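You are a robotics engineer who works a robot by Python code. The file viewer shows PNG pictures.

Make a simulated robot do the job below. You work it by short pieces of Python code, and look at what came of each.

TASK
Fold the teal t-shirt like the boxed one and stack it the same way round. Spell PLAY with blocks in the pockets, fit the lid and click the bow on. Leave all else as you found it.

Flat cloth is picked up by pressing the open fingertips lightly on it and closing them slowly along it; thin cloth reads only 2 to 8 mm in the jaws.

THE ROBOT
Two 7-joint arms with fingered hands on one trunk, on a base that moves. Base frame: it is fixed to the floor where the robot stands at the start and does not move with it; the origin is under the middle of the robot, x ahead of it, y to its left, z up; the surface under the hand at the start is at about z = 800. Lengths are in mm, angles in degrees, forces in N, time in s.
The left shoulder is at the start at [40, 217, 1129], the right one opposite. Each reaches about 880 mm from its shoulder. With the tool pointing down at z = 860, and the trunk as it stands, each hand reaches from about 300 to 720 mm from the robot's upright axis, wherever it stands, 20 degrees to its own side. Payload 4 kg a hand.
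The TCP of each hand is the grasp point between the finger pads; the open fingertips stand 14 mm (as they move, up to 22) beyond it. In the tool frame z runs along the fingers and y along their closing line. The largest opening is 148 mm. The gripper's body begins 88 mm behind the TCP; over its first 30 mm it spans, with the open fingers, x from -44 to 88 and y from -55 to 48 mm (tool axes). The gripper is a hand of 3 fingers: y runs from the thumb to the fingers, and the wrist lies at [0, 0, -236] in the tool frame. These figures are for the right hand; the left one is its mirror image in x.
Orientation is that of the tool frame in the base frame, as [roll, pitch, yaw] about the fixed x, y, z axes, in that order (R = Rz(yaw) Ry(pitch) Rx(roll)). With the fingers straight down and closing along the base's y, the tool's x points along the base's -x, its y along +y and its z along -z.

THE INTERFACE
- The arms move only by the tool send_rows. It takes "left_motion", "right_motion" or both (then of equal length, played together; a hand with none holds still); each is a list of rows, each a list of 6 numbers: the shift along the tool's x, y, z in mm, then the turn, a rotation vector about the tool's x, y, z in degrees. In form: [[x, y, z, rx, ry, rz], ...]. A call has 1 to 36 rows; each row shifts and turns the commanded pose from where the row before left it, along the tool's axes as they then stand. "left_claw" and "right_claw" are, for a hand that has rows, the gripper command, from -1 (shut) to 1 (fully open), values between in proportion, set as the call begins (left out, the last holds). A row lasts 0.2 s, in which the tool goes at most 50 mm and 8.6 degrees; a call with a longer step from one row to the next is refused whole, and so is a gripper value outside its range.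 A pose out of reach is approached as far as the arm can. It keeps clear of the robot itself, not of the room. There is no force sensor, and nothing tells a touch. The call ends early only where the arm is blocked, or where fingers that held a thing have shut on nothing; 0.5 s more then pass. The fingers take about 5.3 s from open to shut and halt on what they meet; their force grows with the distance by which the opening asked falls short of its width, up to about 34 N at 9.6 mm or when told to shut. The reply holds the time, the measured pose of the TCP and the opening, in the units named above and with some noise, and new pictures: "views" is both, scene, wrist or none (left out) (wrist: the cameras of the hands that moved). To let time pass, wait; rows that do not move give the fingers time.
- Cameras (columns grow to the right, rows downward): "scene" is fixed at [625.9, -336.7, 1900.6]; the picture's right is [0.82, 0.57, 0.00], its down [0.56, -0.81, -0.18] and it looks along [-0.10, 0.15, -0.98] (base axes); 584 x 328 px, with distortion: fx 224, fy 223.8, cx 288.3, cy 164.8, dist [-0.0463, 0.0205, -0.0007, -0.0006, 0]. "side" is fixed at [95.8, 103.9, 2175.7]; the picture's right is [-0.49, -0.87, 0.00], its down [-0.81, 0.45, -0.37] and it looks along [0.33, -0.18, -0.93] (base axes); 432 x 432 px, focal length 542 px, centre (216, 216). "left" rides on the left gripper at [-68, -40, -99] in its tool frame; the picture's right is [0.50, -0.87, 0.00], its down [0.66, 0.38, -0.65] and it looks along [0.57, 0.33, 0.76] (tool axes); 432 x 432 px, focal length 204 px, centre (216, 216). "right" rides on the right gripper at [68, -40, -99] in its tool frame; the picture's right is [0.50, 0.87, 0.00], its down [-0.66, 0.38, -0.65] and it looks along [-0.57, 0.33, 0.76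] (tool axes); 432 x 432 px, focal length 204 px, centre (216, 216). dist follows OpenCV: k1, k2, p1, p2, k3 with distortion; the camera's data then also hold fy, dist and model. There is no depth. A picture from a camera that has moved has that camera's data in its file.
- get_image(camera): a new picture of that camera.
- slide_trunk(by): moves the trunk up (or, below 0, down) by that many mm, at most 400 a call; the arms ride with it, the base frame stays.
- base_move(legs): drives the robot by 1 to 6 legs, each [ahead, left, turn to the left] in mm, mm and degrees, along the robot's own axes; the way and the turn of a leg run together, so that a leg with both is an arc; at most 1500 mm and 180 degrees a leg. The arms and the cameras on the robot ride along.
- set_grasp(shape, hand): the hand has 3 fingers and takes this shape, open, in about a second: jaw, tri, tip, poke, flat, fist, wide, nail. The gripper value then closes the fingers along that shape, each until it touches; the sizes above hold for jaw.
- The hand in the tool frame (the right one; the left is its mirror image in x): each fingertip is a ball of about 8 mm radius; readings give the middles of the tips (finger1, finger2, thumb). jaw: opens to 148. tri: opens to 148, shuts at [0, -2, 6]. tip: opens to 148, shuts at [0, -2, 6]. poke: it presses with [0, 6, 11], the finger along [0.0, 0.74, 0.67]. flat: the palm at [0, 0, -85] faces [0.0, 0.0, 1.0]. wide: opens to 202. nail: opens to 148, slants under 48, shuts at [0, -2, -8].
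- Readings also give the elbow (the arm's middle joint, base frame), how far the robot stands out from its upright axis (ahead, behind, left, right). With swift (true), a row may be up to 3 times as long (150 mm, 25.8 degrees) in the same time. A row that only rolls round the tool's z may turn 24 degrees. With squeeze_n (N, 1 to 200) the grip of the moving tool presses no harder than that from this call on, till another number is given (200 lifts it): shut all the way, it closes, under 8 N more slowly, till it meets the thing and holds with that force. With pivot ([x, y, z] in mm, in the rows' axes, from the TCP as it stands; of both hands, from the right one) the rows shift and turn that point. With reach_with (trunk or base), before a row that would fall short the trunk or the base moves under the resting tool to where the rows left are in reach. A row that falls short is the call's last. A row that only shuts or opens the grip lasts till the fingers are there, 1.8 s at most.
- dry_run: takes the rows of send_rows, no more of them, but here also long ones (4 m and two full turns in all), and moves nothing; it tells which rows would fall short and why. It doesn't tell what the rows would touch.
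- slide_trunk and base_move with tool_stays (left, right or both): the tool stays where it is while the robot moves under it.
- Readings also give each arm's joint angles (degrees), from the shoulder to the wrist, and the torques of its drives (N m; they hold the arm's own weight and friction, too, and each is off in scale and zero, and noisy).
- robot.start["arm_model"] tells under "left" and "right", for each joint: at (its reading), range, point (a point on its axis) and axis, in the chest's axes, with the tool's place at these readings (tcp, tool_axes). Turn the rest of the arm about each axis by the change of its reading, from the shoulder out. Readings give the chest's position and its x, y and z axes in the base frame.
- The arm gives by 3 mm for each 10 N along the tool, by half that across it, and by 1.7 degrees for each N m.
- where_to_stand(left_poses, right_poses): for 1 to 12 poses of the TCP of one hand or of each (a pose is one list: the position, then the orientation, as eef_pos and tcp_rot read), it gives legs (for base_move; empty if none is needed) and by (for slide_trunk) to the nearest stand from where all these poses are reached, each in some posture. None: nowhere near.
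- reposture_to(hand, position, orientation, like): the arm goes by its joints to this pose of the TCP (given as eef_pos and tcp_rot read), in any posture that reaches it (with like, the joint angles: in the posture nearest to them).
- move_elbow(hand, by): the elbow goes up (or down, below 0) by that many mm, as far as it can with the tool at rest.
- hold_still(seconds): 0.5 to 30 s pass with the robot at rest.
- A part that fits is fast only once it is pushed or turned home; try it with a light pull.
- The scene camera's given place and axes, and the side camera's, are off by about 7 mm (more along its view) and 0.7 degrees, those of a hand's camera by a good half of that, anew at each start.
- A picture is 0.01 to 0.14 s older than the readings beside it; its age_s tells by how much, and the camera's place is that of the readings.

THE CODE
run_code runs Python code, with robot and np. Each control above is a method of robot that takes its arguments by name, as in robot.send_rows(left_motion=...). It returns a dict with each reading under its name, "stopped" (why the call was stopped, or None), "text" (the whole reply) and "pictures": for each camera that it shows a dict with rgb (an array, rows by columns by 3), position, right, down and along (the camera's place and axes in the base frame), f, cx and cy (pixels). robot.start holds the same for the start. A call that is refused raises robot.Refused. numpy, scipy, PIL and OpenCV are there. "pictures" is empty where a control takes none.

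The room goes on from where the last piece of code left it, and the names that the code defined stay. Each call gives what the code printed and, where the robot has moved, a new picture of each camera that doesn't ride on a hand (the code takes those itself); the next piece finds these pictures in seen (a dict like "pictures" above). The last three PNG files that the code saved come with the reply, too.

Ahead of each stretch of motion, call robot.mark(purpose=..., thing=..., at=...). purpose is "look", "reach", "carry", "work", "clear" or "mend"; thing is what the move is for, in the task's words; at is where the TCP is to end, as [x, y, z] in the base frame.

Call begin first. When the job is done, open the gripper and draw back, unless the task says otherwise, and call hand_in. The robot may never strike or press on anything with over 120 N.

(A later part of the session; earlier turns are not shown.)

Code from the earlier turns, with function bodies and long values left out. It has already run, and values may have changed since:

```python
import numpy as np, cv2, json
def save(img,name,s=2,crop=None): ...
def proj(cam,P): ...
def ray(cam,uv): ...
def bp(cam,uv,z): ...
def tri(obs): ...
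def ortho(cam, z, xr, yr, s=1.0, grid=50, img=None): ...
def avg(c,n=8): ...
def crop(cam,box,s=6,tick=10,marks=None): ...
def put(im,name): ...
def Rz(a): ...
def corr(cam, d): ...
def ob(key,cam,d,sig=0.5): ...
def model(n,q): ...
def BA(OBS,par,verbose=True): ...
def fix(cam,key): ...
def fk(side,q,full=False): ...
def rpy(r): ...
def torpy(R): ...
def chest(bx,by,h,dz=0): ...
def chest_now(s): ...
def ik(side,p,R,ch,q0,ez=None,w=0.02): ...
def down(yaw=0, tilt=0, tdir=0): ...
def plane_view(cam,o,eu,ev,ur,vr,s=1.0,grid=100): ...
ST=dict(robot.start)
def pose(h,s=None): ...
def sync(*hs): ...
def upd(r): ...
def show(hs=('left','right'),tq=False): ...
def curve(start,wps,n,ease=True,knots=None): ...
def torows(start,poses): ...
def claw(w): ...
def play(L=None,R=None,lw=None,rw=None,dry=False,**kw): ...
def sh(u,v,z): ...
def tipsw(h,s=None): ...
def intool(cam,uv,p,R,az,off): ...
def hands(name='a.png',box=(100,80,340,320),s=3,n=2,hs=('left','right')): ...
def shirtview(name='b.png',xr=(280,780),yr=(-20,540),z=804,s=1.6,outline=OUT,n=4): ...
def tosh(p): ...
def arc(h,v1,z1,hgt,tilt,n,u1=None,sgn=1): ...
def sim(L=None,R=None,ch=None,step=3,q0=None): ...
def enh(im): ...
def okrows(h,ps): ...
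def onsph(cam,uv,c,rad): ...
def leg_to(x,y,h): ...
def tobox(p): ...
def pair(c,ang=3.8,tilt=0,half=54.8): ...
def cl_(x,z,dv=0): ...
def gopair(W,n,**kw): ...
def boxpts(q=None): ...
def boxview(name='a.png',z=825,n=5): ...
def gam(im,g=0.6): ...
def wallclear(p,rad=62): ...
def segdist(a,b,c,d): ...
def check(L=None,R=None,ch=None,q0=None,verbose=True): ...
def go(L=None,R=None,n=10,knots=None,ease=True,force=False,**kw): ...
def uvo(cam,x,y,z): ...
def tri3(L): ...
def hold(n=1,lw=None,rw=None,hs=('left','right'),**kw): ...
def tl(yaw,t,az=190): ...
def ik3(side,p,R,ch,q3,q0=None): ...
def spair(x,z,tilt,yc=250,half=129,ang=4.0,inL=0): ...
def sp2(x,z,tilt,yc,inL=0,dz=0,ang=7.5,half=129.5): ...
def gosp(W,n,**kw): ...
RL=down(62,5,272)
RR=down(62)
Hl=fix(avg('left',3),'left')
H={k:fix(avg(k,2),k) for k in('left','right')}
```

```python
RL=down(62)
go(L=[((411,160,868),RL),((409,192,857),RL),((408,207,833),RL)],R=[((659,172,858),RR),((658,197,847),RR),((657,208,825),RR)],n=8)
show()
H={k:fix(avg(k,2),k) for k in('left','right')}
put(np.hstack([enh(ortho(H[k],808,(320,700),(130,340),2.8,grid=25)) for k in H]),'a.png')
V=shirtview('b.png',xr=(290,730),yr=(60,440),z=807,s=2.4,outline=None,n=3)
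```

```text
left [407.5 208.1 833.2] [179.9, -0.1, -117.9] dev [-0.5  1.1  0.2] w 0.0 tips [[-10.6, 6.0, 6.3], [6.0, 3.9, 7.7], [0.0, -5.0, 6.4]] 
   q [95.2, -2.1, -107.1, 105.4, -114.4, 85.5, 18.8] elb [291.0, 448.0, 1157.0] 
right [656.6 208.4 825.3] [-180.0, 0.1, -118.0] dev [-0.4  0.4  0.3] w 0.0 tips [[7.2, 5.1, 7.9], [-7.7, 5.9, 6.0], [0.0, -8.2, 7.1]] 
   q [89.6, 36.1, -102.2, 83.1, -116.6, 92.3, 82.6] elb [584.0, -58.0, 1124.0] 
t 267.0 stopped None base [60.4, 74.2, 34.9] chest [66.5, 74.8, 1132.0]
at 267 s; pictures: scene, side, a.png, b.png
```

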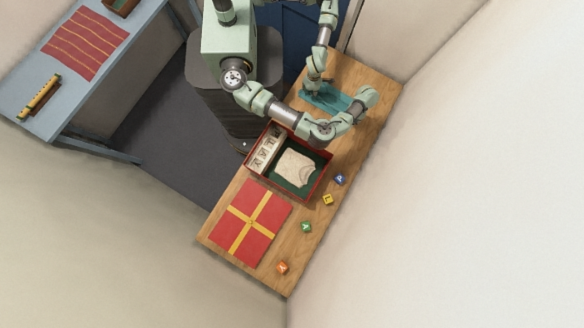

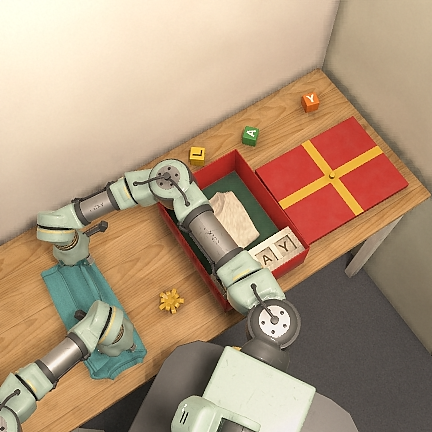

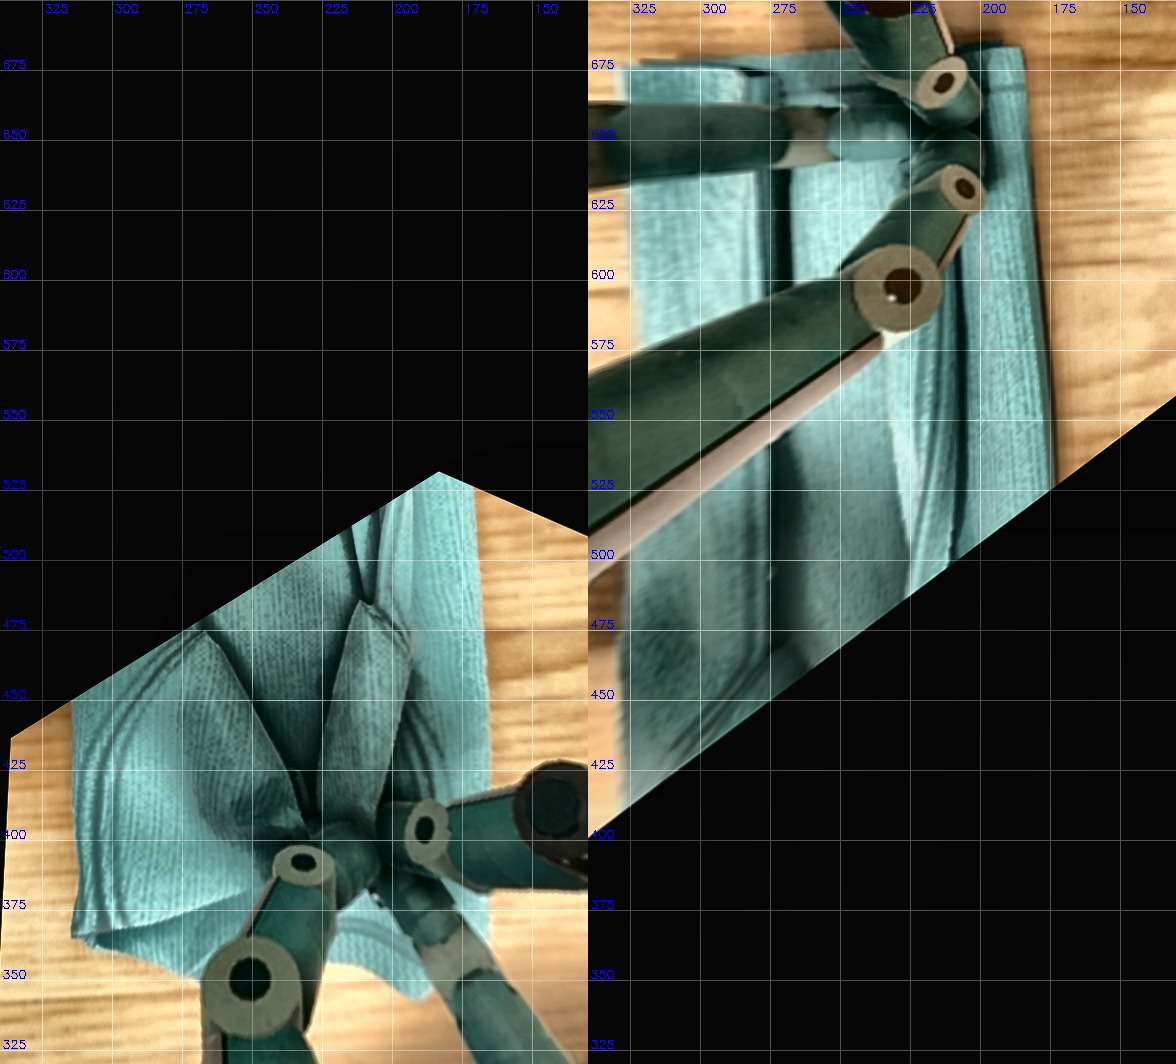

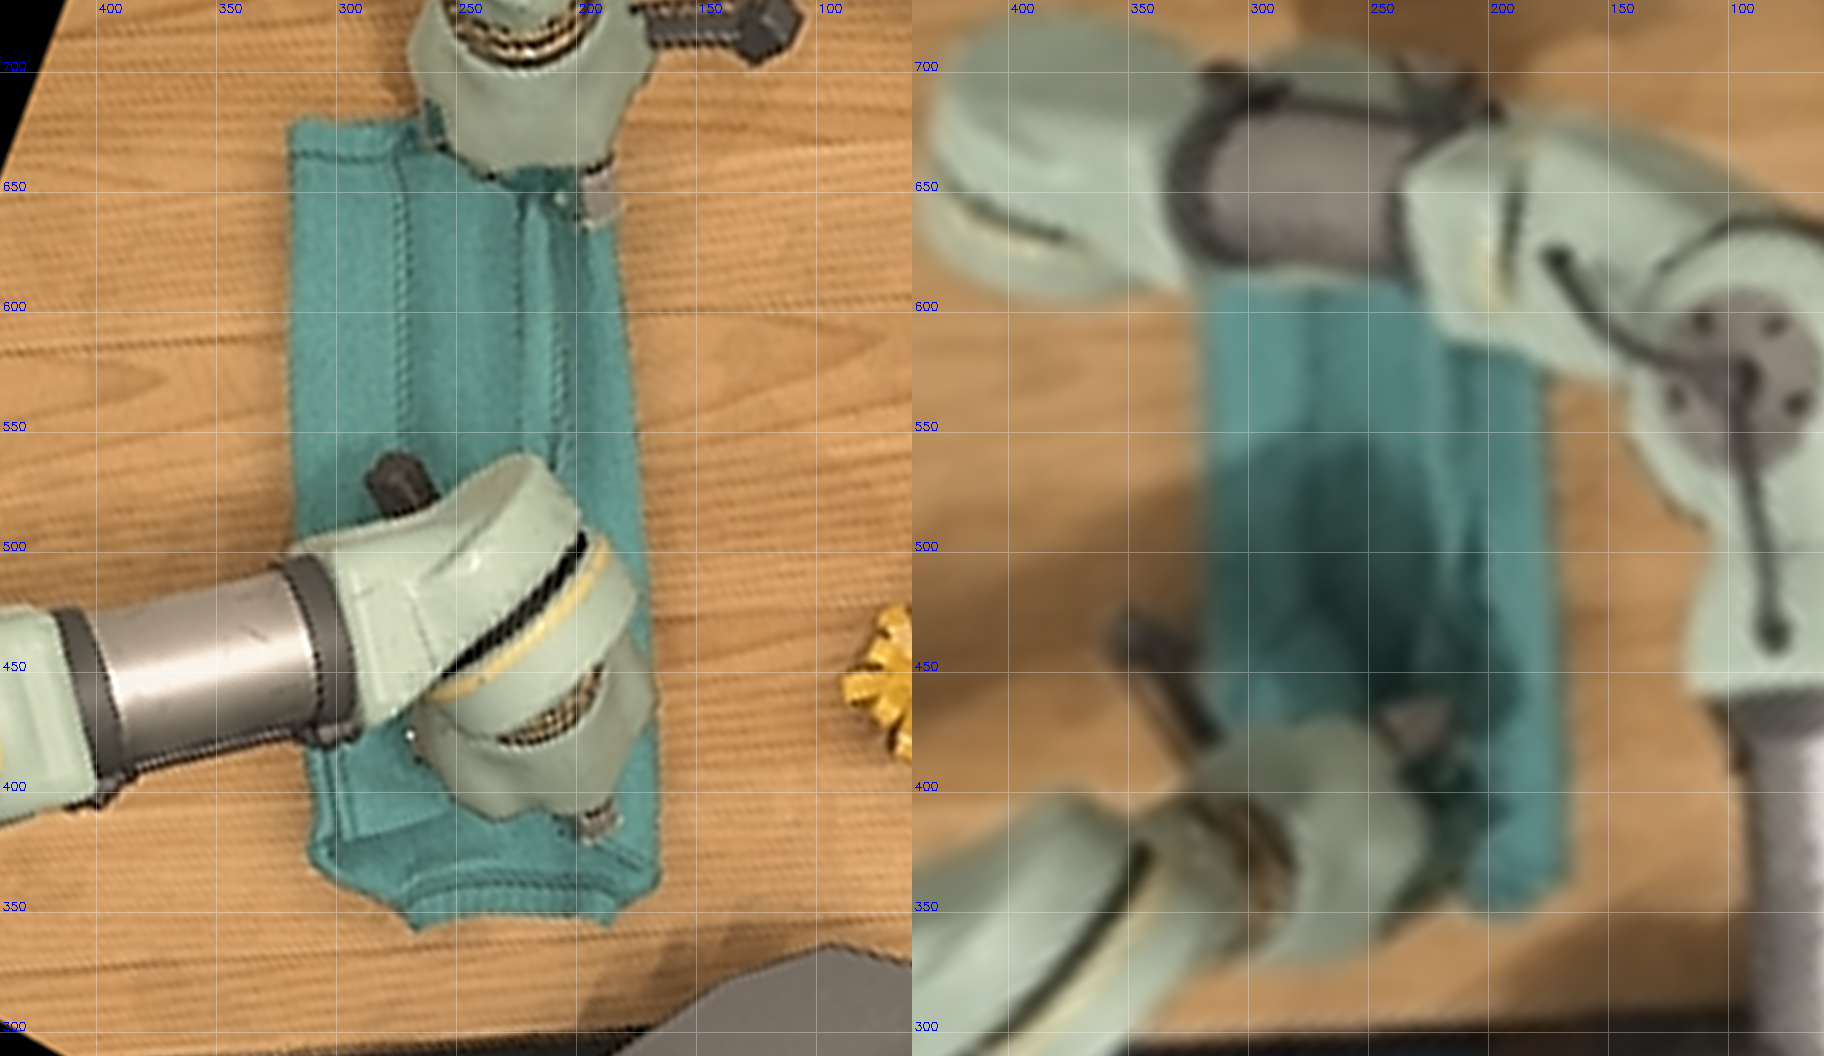

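```python
robot.mark(purpose='clear',thing='teal t-shirt right side',at=[600,190,900])
go(L=[((408,209,830),RL)],R=[((657,211,823),RR)],n=2)
hold(2,lw=20,rw=20)
go(L=[((408,213,858),RL),((405,262,888),down(40))],R=[((657,215,852),RR),((620,175,890),down(70))],n=6)
show()
H={k:fix(avg(k,2),k) for k in('left','right')}
put(np.hstack([enh(ortho(H[k],812,(320,700),(130,340),2.8,grid=25)) for k in H]),'a.png')
V=shirtview('b.png',xr=(290,730),yr=(60,440),z=807,s=2.4,outline=None,n=3)
```

```text
left [404.1 262.7 888.8] [179.9, -0.2, -139.8] dev [-0.9  0.7  0.8] w 20.6 tips [[-15.1, 8.7, 6.0], [16.6, 8.8, 5.9], [0.3, -17.5, 6.8]] 
   q [103.2, 6.0, -106.2, 108.4, -106.6, 85.6, -10.5] elb [257.0, 487.0, 1209.1] 
right [619.3 174.7 889.9] [179.7, 0.0, -110.2] dev [-0.7 -0.3 -0.1] w 20.6 tips [[14.7, 9.2, 6.1], [-15.6, 9.3, 6.0], [-0.3, -17.6, 5.9]] 
   q [97.6, 42.9, -102.4, 98.2, -115.5, 98.4, 79.6] elb [583.0, -103.0, 1165.0] 
t 271.0 stopped None base [60.4, 74.2, 34.9] chest [66.3, 74.8, 1132.0]
at 271 s; pictures: scene, side, a.png, b.png
```

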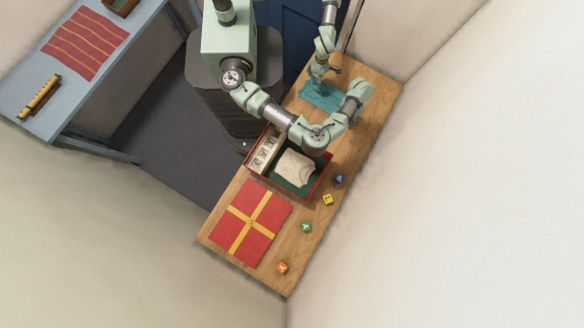

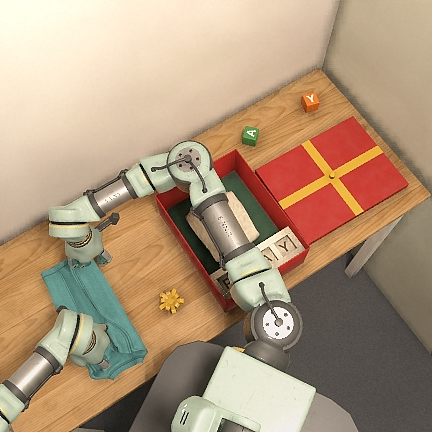

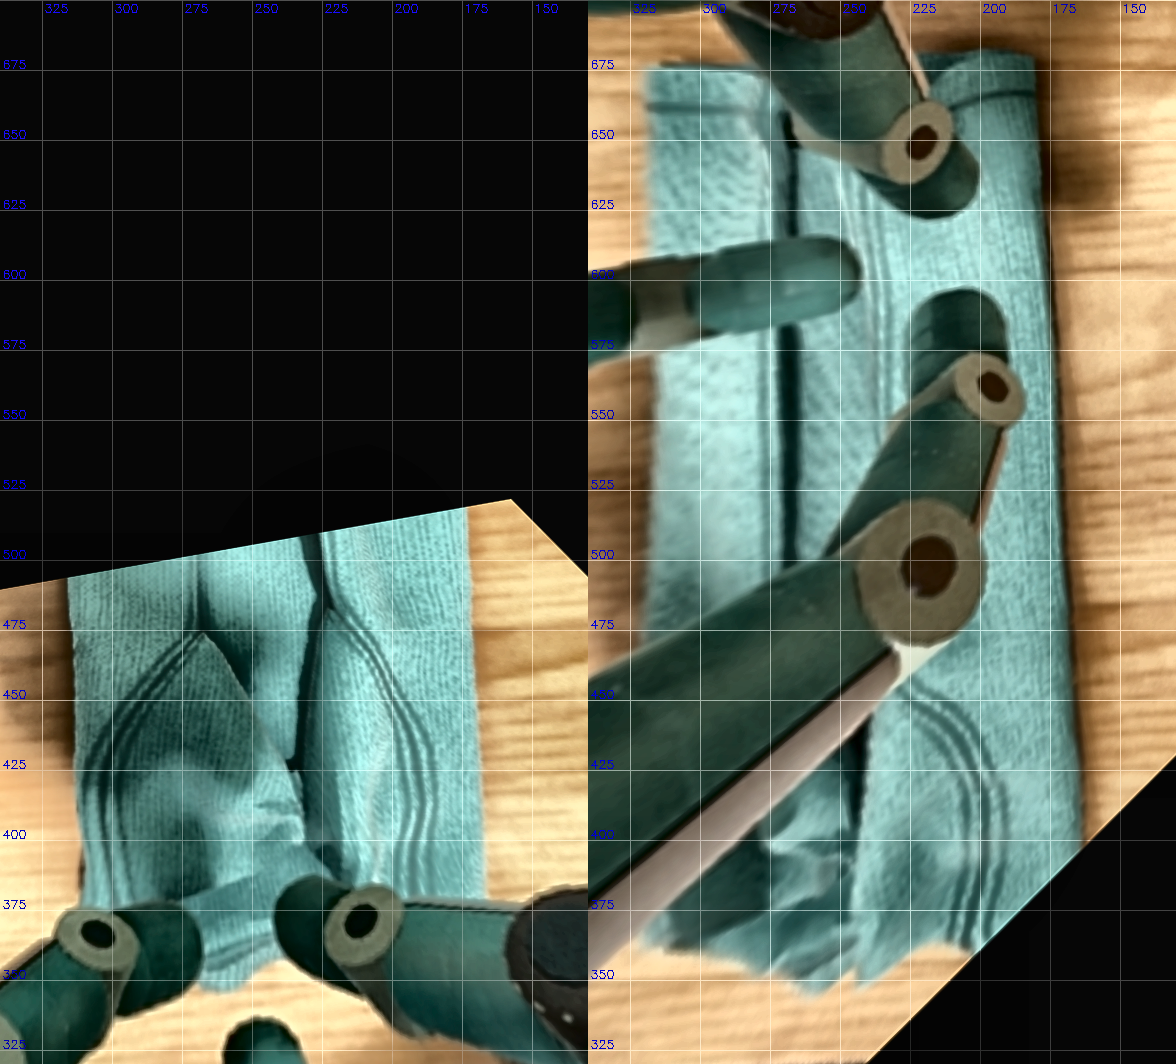

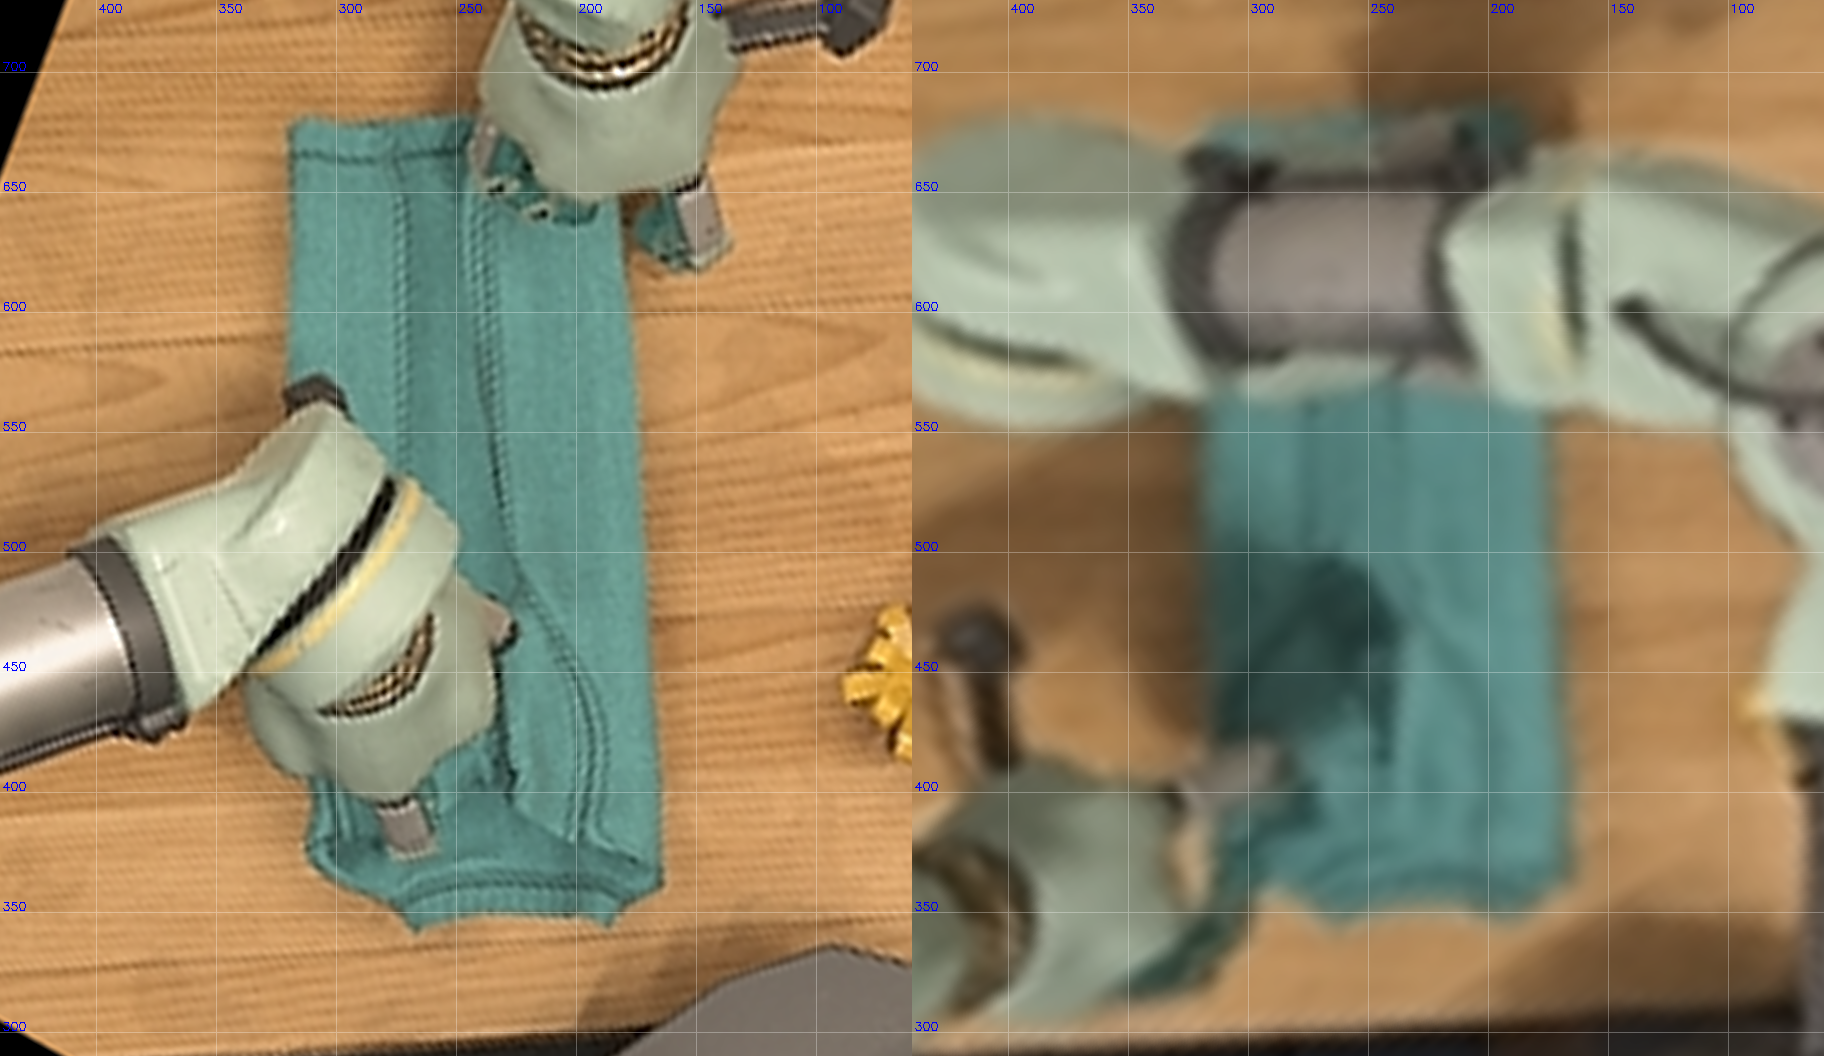

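```python
KL=[((378,305.5,816),down(30,7,120)),((420,308,930),down(30)),((520,312,975),down(30)),((600,314,816),down(30,8,50)),((640,316,816),down(30,8,50))]
KR=[((375,170,816),down(32,7,242)),((375,170,816),down(152,7,242)),((420,172,930),down(32)),((520,176,975),down(32)),((645,182,816),down(92,8,310))]
for B_ in [(55,18,18,3),(58,5,22,3),(62,-10,20,3),(55,25,24,3),(70,-10,16,3)]:
    ch=chest(*B_); print('BASE',B_)
    for p,R in KL:
        q,e,pts=ik3('left',p,R,ch,-122); print('  L',p,np.round(q).astype(int).tolist(),'e%.1f'%e,np.round(pts[3]).astype(int).tolist(),'wall %.0f'%min(wallclear(pts[3]),wallclear(pts[5],50)))
    for p,R in KR:
        q,e,pts=ik3('right',p,R,ch,-98); print('  R',p,np.round(q).astype(int).tolist(),'e%.1f'%e,np.round(pts[3]).astype(int).tolist())
```

```text
BASE (55, 18, 18, 3)
  L (378, 305.5, 816) [101, 43, -122, 125, -117, 69, -15] e0.0 [226, 542, 1169] wall -4
  L (420, 308, 930) [118, 34, -122, 115, -97, 79, -29] e0.0 [243, 500, 1266] wall 40
  L (520, 312, 975) [118, 23, -122, 89, -88, 86, -49] e0.0 [286, 448, 1280] wall 48
  L (600, 314, 816) [93, 10, -122, 50, -83, 86, -71] e0.0 [360, 387, 1138] wall 76
  L (640, 316, 816) [85, -5, -122, 11, -86, 102, -97] e2.0 [385, 296, 1085] wall 104
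  R (375, 170, 816) [82, 9, -98, 119, -139, 100, 157] e0.0 [512, -89, 1076]
  R (375, 170, 816) [82, 9, -98, 119, -139, 100, 37] e0.0 [512, -89, 1076]
  R (420, 172, 930) [102, 9, -98, 107, -109, 97, 144] e0.0 [509, -90, 1206]
  R (520, 176, 975) [105, 11, -98, 88, -107, 103, 119] e0.0 [507, -103, 1224]
  R (645, 182, 816) [85, 6, -98, 49, -108, 92, 30] e0.0 [509, -69, 1096]
BASE (58, 5, 22, 3)
  L (378, 305.5, 816) [101, 39, -122, 121, -114, 67, -19] e0.0 [210, 528, 1173] wall 9
  L (420, 308, 930) [117, 30, -122, 112, -95, 79, -33] e0.0 [229, 484, 1269] wall 54
  L (520, 312, 975) [117, 19, -122, 84, -86, 86, -54] e0.0 [276, 430, 1280] wall 68
  L (600, 314, 816) [91, 4, -122, 41, -83, 90, -78] e0.0 [353, 359, 1127] wall 104
  L (640, 316, 816) [85, -7, -122, 11, -85, 100, -97] e12.1 [371, 288, 1086] wall 119
  R (375, 170, 816) [82, 11, -98, 120, -139, 100, 160] e0.0 [524, -81, 1077]
  R (375, 170, 816) [82, 11, -98, 120, -139, 100, 40] e0.0 [524, -81, 1077]
  R (420, 172, 930) [102, 11, -98, 109, -110, 97, 146] e0.0 [522, -85, 1205]
  R (520, 176, 975) [105, 14, -98, 90, -108, 104, 122] e0.0 [523, -103, 1223]
  R (645, 182, 816) [85, 11, -98, 55, -108, 91, 35] e0.0 [527, -81, 1097]
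BASE (62, -10, 20, 3)
  L (378, 305.5, 816) [101, 45, -122, 123, -115, 69, -22] e0.0 [203, 526, 1168] wall 11
  L (420, 308, 930) [117, 36, -122, 114, -98, 81, -34] e0.0 [227, 485, 1261] wall 53
  L (520, 312, 975) [117, 24, -122, 87, -88, 87, -54] e0.0 [276, 432, 1277] wall 67
  L (600, 314, 816) [93, 10, -122, 47, -84, 88, -76] e0.0 [356, 366, 1134] wall 97
  L (640, 316, 816) [85, -4, -122, 11, -86, 102, -99] e6.1 [381, 282, 1086] wall 110
  R (375, 170, 816) [82, 6, -98, 116, -138, 100, 158] e0.0 [518, -85, 1078]
  R (375, 170, 816) [82, 6, -98, 116, -138, 100, 38] e0.0 [518, -85, 1078]
  R (420, 172, 930) [102, 7, -98, 104, -109, 97, 145] e0.0 [515, -88, 1205]
  R (520, 176, 975) [105, 9, -98, 85, -107, 104, 121] e0.0 [515, -103, 1224]
  R (645, 182, 816) [85, 5, -98, 48, -108, 92, 32] e0.0 [516, -74, 1095]
BASE (55, 25, 24, 3)
  L (378, 305.5, 816) [101, 33, -122, 120, -113, 66, -17] e0.0 [219, 532, 1178] wall 6
  L (420, 308, 930) [117, 25, -122, 110, -93, 76, -31] e0.0 [234, 485, 1276] wall 54
  L (520, 312, 975) [117, 14, -122, 82, -84, 85, -53] e0.0 [277, 431, 1283] wall 67
  L (600, 314, 816) [90, -2, -122, 36, -83, 92, -80] e0.0 [351, 355, 1120] wall 109
  L (640, 316, 816) [85, -11, -122, 11, -85, 99, -94] e17.2 [363, 295, 1086] wall 126
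  R (375, 170, 816) [81, 16, -98, 125, -141, 101, 161] e0.0 [532, -75, 1075]
  R (375, 170, 816) [81, 16, -98, 125, -141, 101, 41] e0.0 [532, -75, 1075]
  R (420, 172, 930) [102, 16, -98, 114, -111, 97, 148] e0.0 [531, -81, 1204]
  R (520, 176, 975) [105, 20, -98, 95, -108, 104, 124] e0.0 [531, -103, 1223]
  R (645, 182, 816) [85, 18, -98, 62, -109, 90, 38] e0.0 [538, -86, 1099]
BASE (70, -10, 16, 3)
  L (378, 305.5, 816) [100, 51, -122, 128, -119, 71, -19] e0.0 [212, 537, 1162] wall 1
  L (420, 308, 930) [118, 42, -122, 119, -101, 83, -31] e0.0 [237, 500, 1254] wall 39
  L (520, 312, 975) [119, 31, -122, 93, -91, 88, -50] e0.0 [286, 449, 1276] wall 48
  L (600, 314, 816) [95, 18, -122, 58, -85, 84, -69] e0.0 [365, 394, 1146] wall 68
  L (640, 316, 816) [90, 9, -122, 35, -84, 92, -83] e0.0 [390, 342, 1119] wall 101
  R (375, 170, 816) [82, 2, -98, 114, -138, 100, 157] e0.0 [511, -90, 1076]
  R (375, 170, 816) [82, 2, -98, 114, -138, 100, 37] e0.0 [511, -90, 1077]
  R (420, 172, 930) [102, 2, -98, 102, -108, 96, 144] e0.0 [507, -90, 1208]
  R (520, 176, 975) [105, 4, -98, 83, -106, 103, 119] e0.0 [507, -103, 1226]
  R (645, 182, 816) [84, -2, -98, 42, -108, 93, 29] e0.0 [505, -67, 1093]
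at 271 s; pictures: none, as the robot has not moved
```

```python
ch=chest_now(ST)
for q3 in (-106,-120,-130):
  for p,R in [((378,305.5,816),down(30,7,120)),((380,306,816),down(20,6,100)),((380,306,816),down(30)),((372,306,880),down(30)),((378,306,955),down(30)),((558,314,832),down(30)),((552,316,816),down(30,10,60))]:
    q,e,pts=ik3('left',p,R,ch,q3); print(q3,'L',p,np.round(q).astype(int).tolist(),'e%.1f'%e,np.round(pts[3]).astype(int).tolist(),'wall %.0f'%min(wallclear(pts[3]),wallclear(pts[5],50)))
for p,R in [((376,170,816),down(32,7,242)),((378,169,816),down(45,7,260)),((378,169,816),down(165,7,260)),((372,170,880),down(45)),((378,170,955),down(45)),((560,178,832),down(45))]:
    q,e,pts=ik3('right',p,R,ch,-100); print('R',p,np.round(q).astype(int).tolist(),'e%.1f'%e,np.round(pts[3]).astype(int).tolist())
```

```text
-106 L (378, 305.5, 816) [90, 19, -106, 114, -120, 81, -22] e0.0 [209, 551, 1123] wall -14
-106 L (380, 306, 816) [90, 18, -106, 111, -117, 82, -35] e0.0 [215, 546, 1125] wall -8
-106 L (380, 306, 816) [90, 14, -106, 111, -122, 89, -24] e0.0 [231, 530, 1126] wall 8
-106 L (372, 306, 880) [101, 15, -106, 115, -112, 88, -23] e0.0 [224, 531, 1191] wall 8
-106 L (378, 306, 955) [113, 14, -106, 113, -98, 87, -28] e0.0 [210, 517, 1264] wall 20
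-106 L (558, 314, 832) [90, -7, -106, 58, -108, 91, -58] e0.0 [306, 419, 1127] wall 59
-106 L (552, 316, 816) [87, -8, -106, 48, -100, 94, -71] e0.0 [307, 415, 1108] wall 62
-120 L (378, 305.5, 816) [101, 14, -120, 114, -109, 63, -14] e0.0 [225, 531, 1185] wall 7
-120 L (380, 306, 816) [101, 13, -120, 111, -105, 65, -28] e0.0 [230, 526, 1186] wall 13
-120 L (380, 306, 816) [101, 9, -120, 111, -108, 70, -16] e0.0 [246, 508, 1191] wall 32
-120 L (372, 306, 880) [112, 10, -120, 115, -97, 68, -18] e0.0 [229, 501, 1257] wall 38
-120 L (378, 306, 955) [124, 9, -120, 113, -82, 69, -28] e0.0 [205, 480, 1324] wall 57
-120 L (558, 314, 832) [97, -10, -120, 58, -89, 81, -57] e0.0 [311, 405, 1160] wall 69
-120 L (552, 316, 816) [92, -10, -120, 48, -81, 86, -71] e0.0 [312, 405, 1133] wall 69
-130 L (378, 305.5, 816) [108, 9, -130, 114, -100, 50, -11] e0.0 [238, 504, 1229] wall 35
-130 L (380, 306, 816) [108, 8, -130, 111, -95, 51, -26] e0.0 [242, 499, 1229] wall 40
-130 L (380, 306, 816) [109, 4, -130, 111, -98, 56, -13] e0.0 [257, 478, 1234] wall 56
-130 L (372, 306, 880) [120, 4, -130, 115, -86, 54, -18] e0.0 [234, 465, 1300] wall 74
-130 L (378, 306, 955) [132, 4, -130, 113, -69, 56, -31] e0.0 [202, 440, 1362] wall 97
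-130 L (558, 314, 832) [101, -13, -130, 58, -75, 73, -58] e0.0 [314, 390, 1181] wall 83
-130 L (552, 316, 816) [96, -12, -130, 48, -68, 81, -72] e0.0 [315, 394, 1149] wall 78
R (376, 170, 816) [80, 32, -100, 142, -147, 105, 172] e0.0 [577, -33, 1072]
R (378, 169, 816) [80, 34, -100, 141, -144, 101, 158] e0.0 [579, -46, 1074]
R (378, 169, 816) [80, 34, -100, 141, -144, 101, 38] e0.0 [579, -46, 1074]
R (372, 170, 880) [95, 29, -100, 139, -123, 98, 160] e0.0 [578, -14, 1157]
R (378, 170, 955) [111, 30, -100, 137, -105, 93, 156] e0.0 [564, -31, 1244]
R (560, 178, 832) [88, 42, -100, 108, -124, 96, 118] e0.0 [585, -95, 1119]
at 271 s; pictures: none, as the robot has not moved
```

```python
robot.mark(purpose='reach',thing='teal t-shirt shoulders',at=[378,168,850])
r=upd(robot.move_elbow(hand='left',by=80)); print(ST['left_joint angles'],ST['left_elbow'])
RL=down(25,7,115); RR=down(50,7,262)
go(L=[((388,298,868),RL),((381,306,850),RL)],R=[((470,168,885),down(60,4,262)),((392,168,868),RR),((378,168.5,850),RR)],n=9,lw=26,rw=26)
show()
H={k:fix(avg(k,3),k) for k in('left','right')}
put(np.hstack([enh(ortho(H['left'],810,(330,440),(245,355),7,grid=10)),enh(ortho(H['right'],810,(330,440),(120,230),7,grid=10))]),'a.png')
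```

```text
[117.2, -0.4, -122.6, 108.4, -86.3, 62.1, -7.8] [257.0, 441.0, 1286.0]
left [380.3 307.3 850.4] [-173.2, -0.1, -154.8] dev [-0.7  1.3  0.4] w 25.9 tips [[-17.7, 10.2, 5.7], [18.3, 10.3, 6.3], [0.2, -20.7, 5.6]] 
   q [112.7, 10.1, -128.1, 115.2, -93.8, 51.6, -19.7] elb [227.0, 503.0, 1258.0] 
right [377.  168.9 850.1] [176.1, 6.0, -130.0] dev [-1.   0.4  0.1] w 25.9 tips [[18.0, 10.2, 5.8], [-17.7, 10.2, 6.5], [-0.3, -21.2, 6.3]] 
   q [84.6, 33.6, -96.6, 143.7, -138.8, 102.4, 153.9] elb [581.0, -43.0, 1101.0] 
t 274.5 stopped None base [60.4, 74.2, 34.9] chest [65.5, 75.0, 1133.9]
at 275 s; pictures: scene, side, a.png
```

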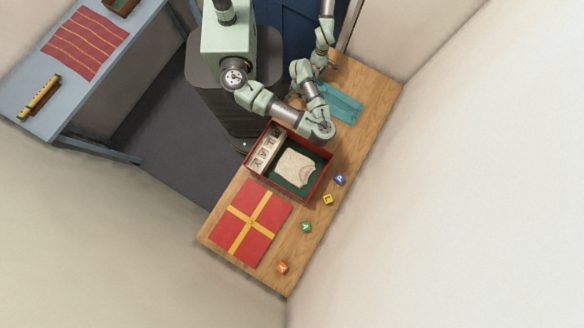

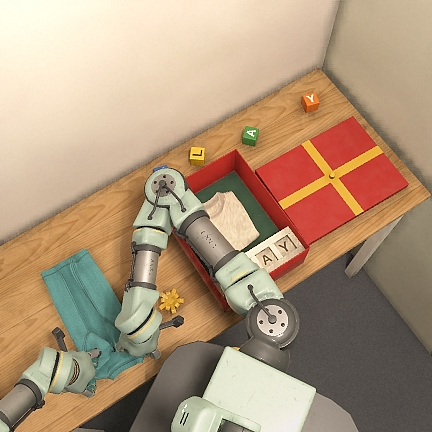

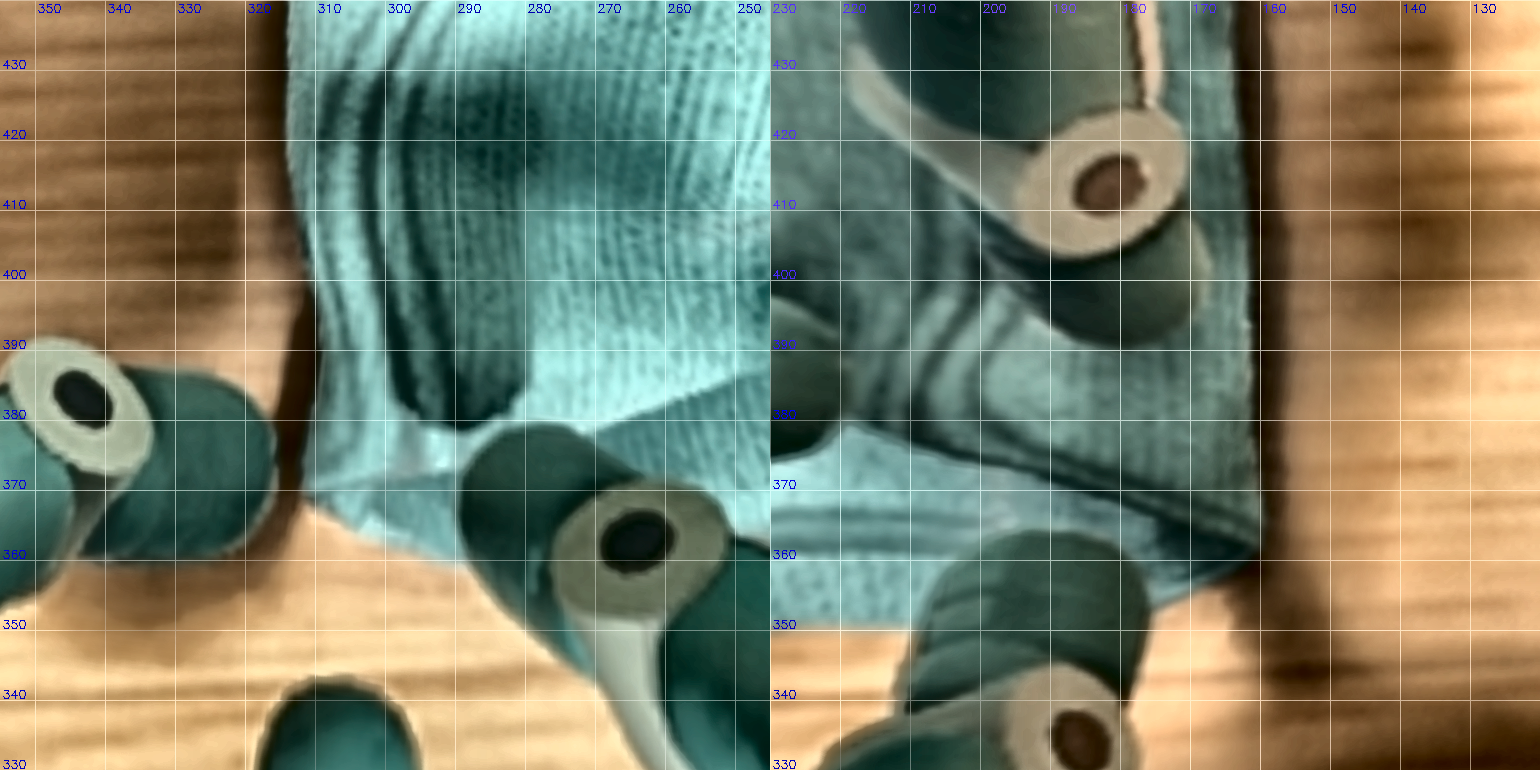

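```python
RR=down(56,6,270)
go(L=[((381,306.5,816),RL)],R=[((381,163.8,832),RR),((381,163.8,816),RR)],n=4)
print(ST['left_eef_pos'],ST['right_eef_pos']); print(tipsw('left'),tipsw('right'))
robot.mark(purpose='work',thing='teal t-shirt half fold',at=[560,178,832])
hold(1,lw=0,rw=0,squeeze_n=16)
show()
RL=down(25); RR=down(56)
go(L=[((377,305,862),RL)],R=[((378,165.5,862),RR)],n=4)
H={k:fix(avg(k,2),k) for k in('left','right')}
put(np.hstack([enh(crop(H[k],(40,20,432,330),2,20)) for k in H]),'c.png')
V=shirtview('b.png',xr=(290,730),yr=(60,440),z=807,s=2.0,outline=None,n=2)
```

```text
[380.6, 308.2, 816.9] [380.3, 164.3, 816.6]
[[392.57953017 324.28482128 810.00149427]
 [360.1759981  308.83048049 810.18712872]
 [389.44807413 288.91441227 813.7907091 ]] [[361.82252479 155.69713569 809.79899746]
 [380.6003357  185.72890172 812.52422161]
 [397.03993166 153.29265314 809.46326384]]
left [380.9 307.2 817.9] [-173.1, 0.0, -154.8] dev [-0.1  0.7  1.9] w 0.0 tips [[-7.3, 5.7, 7.0], [8.2, 5.5, 6.9], [0.5, -7.7, 7.1]] 
   q [108.8, 9.0, -130.2, 113.9, -98.2, 49.3, -16.5] elb [237.0, 503.0, 1234.0] 
right [380.5 163.9 816.5] [176.8, 5.1, -124.1] dev [-0.5  0.1  0.5] w 0.0 tips [[5.0, 2.9, 6.0], [-10.0, 5.9, 5.1], [0.0, -5.2, 6.0]] 
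   q [81.5, 34.6, -101.0, 141.3, -142.3, 99.0, 147.2] elb [580.0, -50.9, 1082.0] 
t 278.5 stopped None base [60.4, 74.2, 34.9] chest [65.3, 74.7, 1133.9]
at 280 s; pictures: scene, side, c.png, b.png
```

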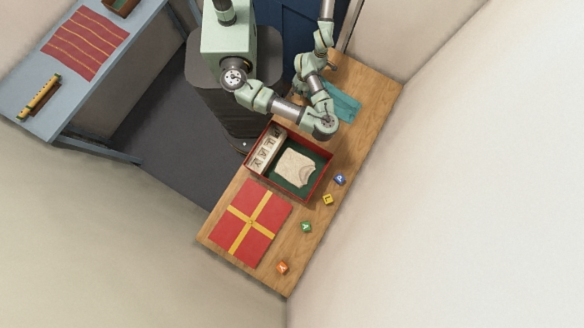

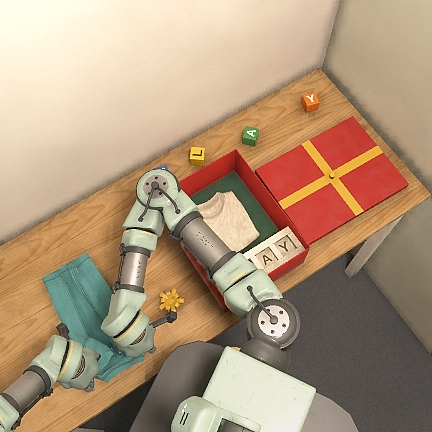

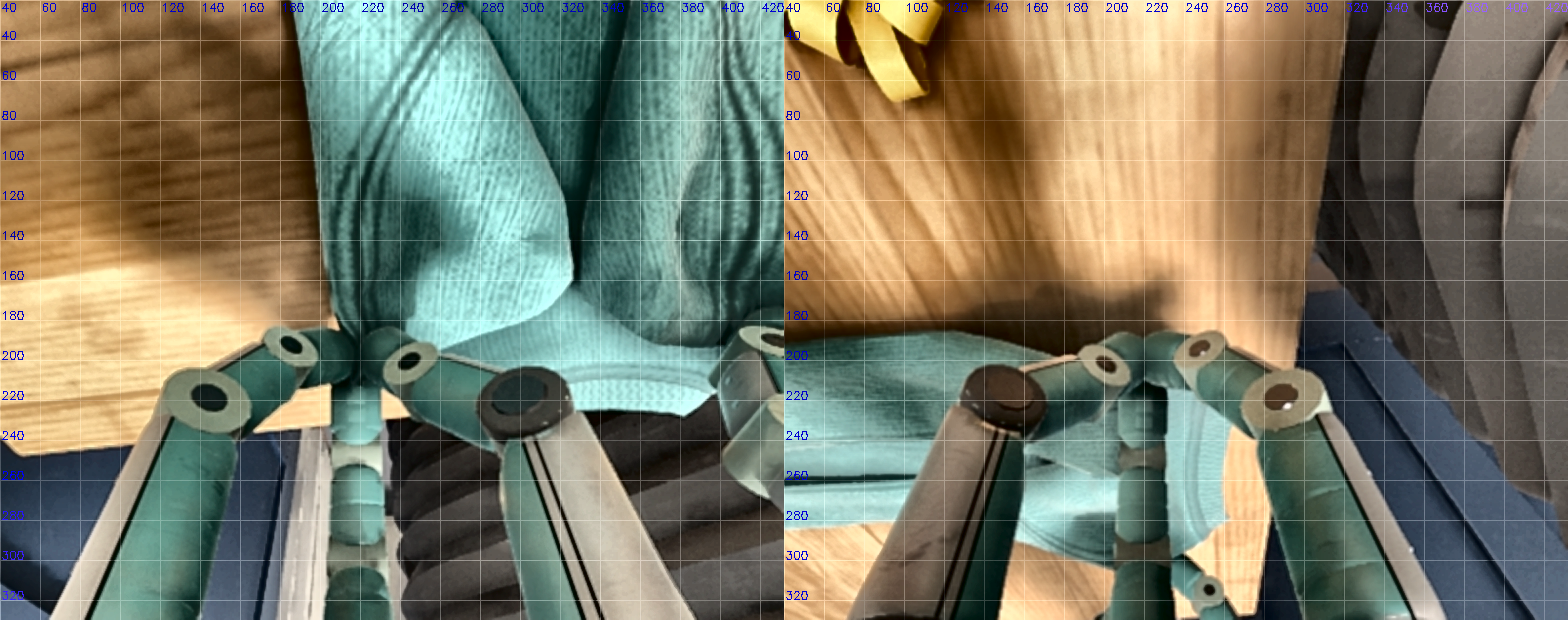

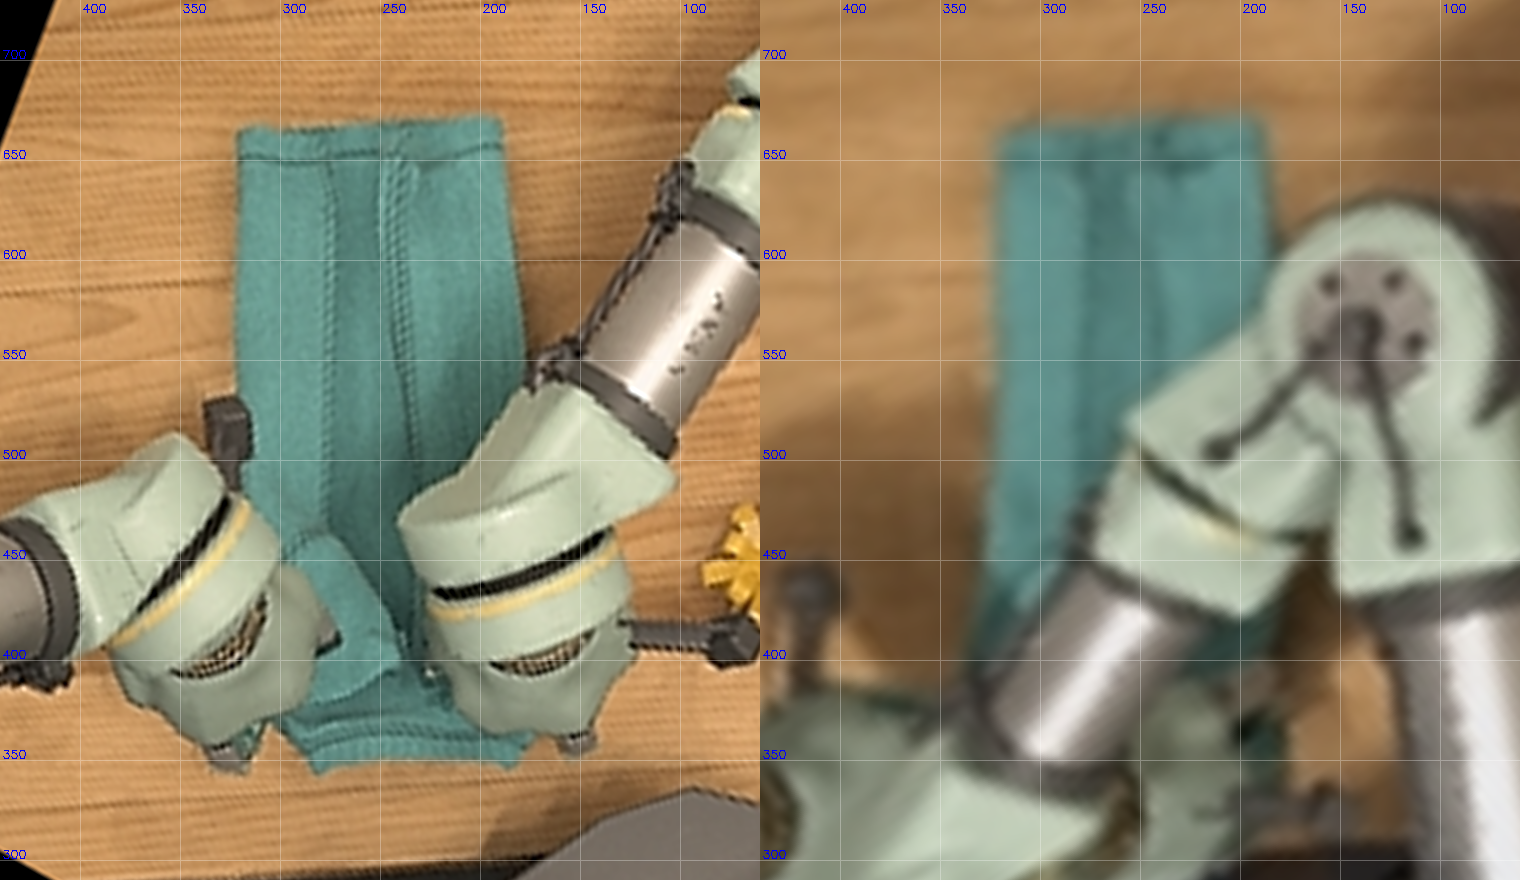

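```python
def cp(x,z,yc=None,half=67,ang=3.5,yl=25,yr=56,tilt=0):
    yc=236+(x-380)*np.tan(np.radians(3.5)) if yc is None else yc
    c=np.array([x,yc,z],float); n=Rz(ang)@[0,1,0]
    return (c+half*n,down(yl,tilt,183)),(c-half*n,down(yr,tilt,183))
gosp([cp(378,915,ang=2),cp(392,960),cp(440,974)],8)
show()
V=shirtview('b.png',xr=(290,730),yr=(60,440),z=807,s=2.2,outline=None,n=2)
H={k:fix(avg(k,2),k) for k in('left','right')}
put(np.hstack([enh(crop(H[k],(40,20,432,330),2,20)) for k in H]),'c.png')
```

```text
left [435.  307.8 974.1] [179.8, 0.1, -154.9] dev [-0.9  1.3  0.1] w 0.0 tips [[-7.3, 5.7, 7.0], [8.2, 5.5, 6.9], [0.5, -7.7, 7.1]] 
   q [123.3, 4.8, -119.5, 98.9, -78.4, 74.5, -43.4] elb [224.0, 457.0, 1323.0] 
right [443.5 172.3 972.8] [179.9, 0.1, -124.0] dev [-0.6 -0.5 -1.2] w 0.0 tips [[5.0, 2.9, 6.0], [-10.0, 5.9, 5.1], [0.0, -5.2, 6.0]] 
   q [101.6, 37.7, -87.9, 128.6, -113.7, 111.4, 124.0] elb [579.0, -72.0, 1197.0] 
t 282.4 stopped None base [60.4, 74.2, 34.9] chest [65.7, 75.1, 1133.9]
at 283 s; pictures: scene, side, b.png, c.png
```

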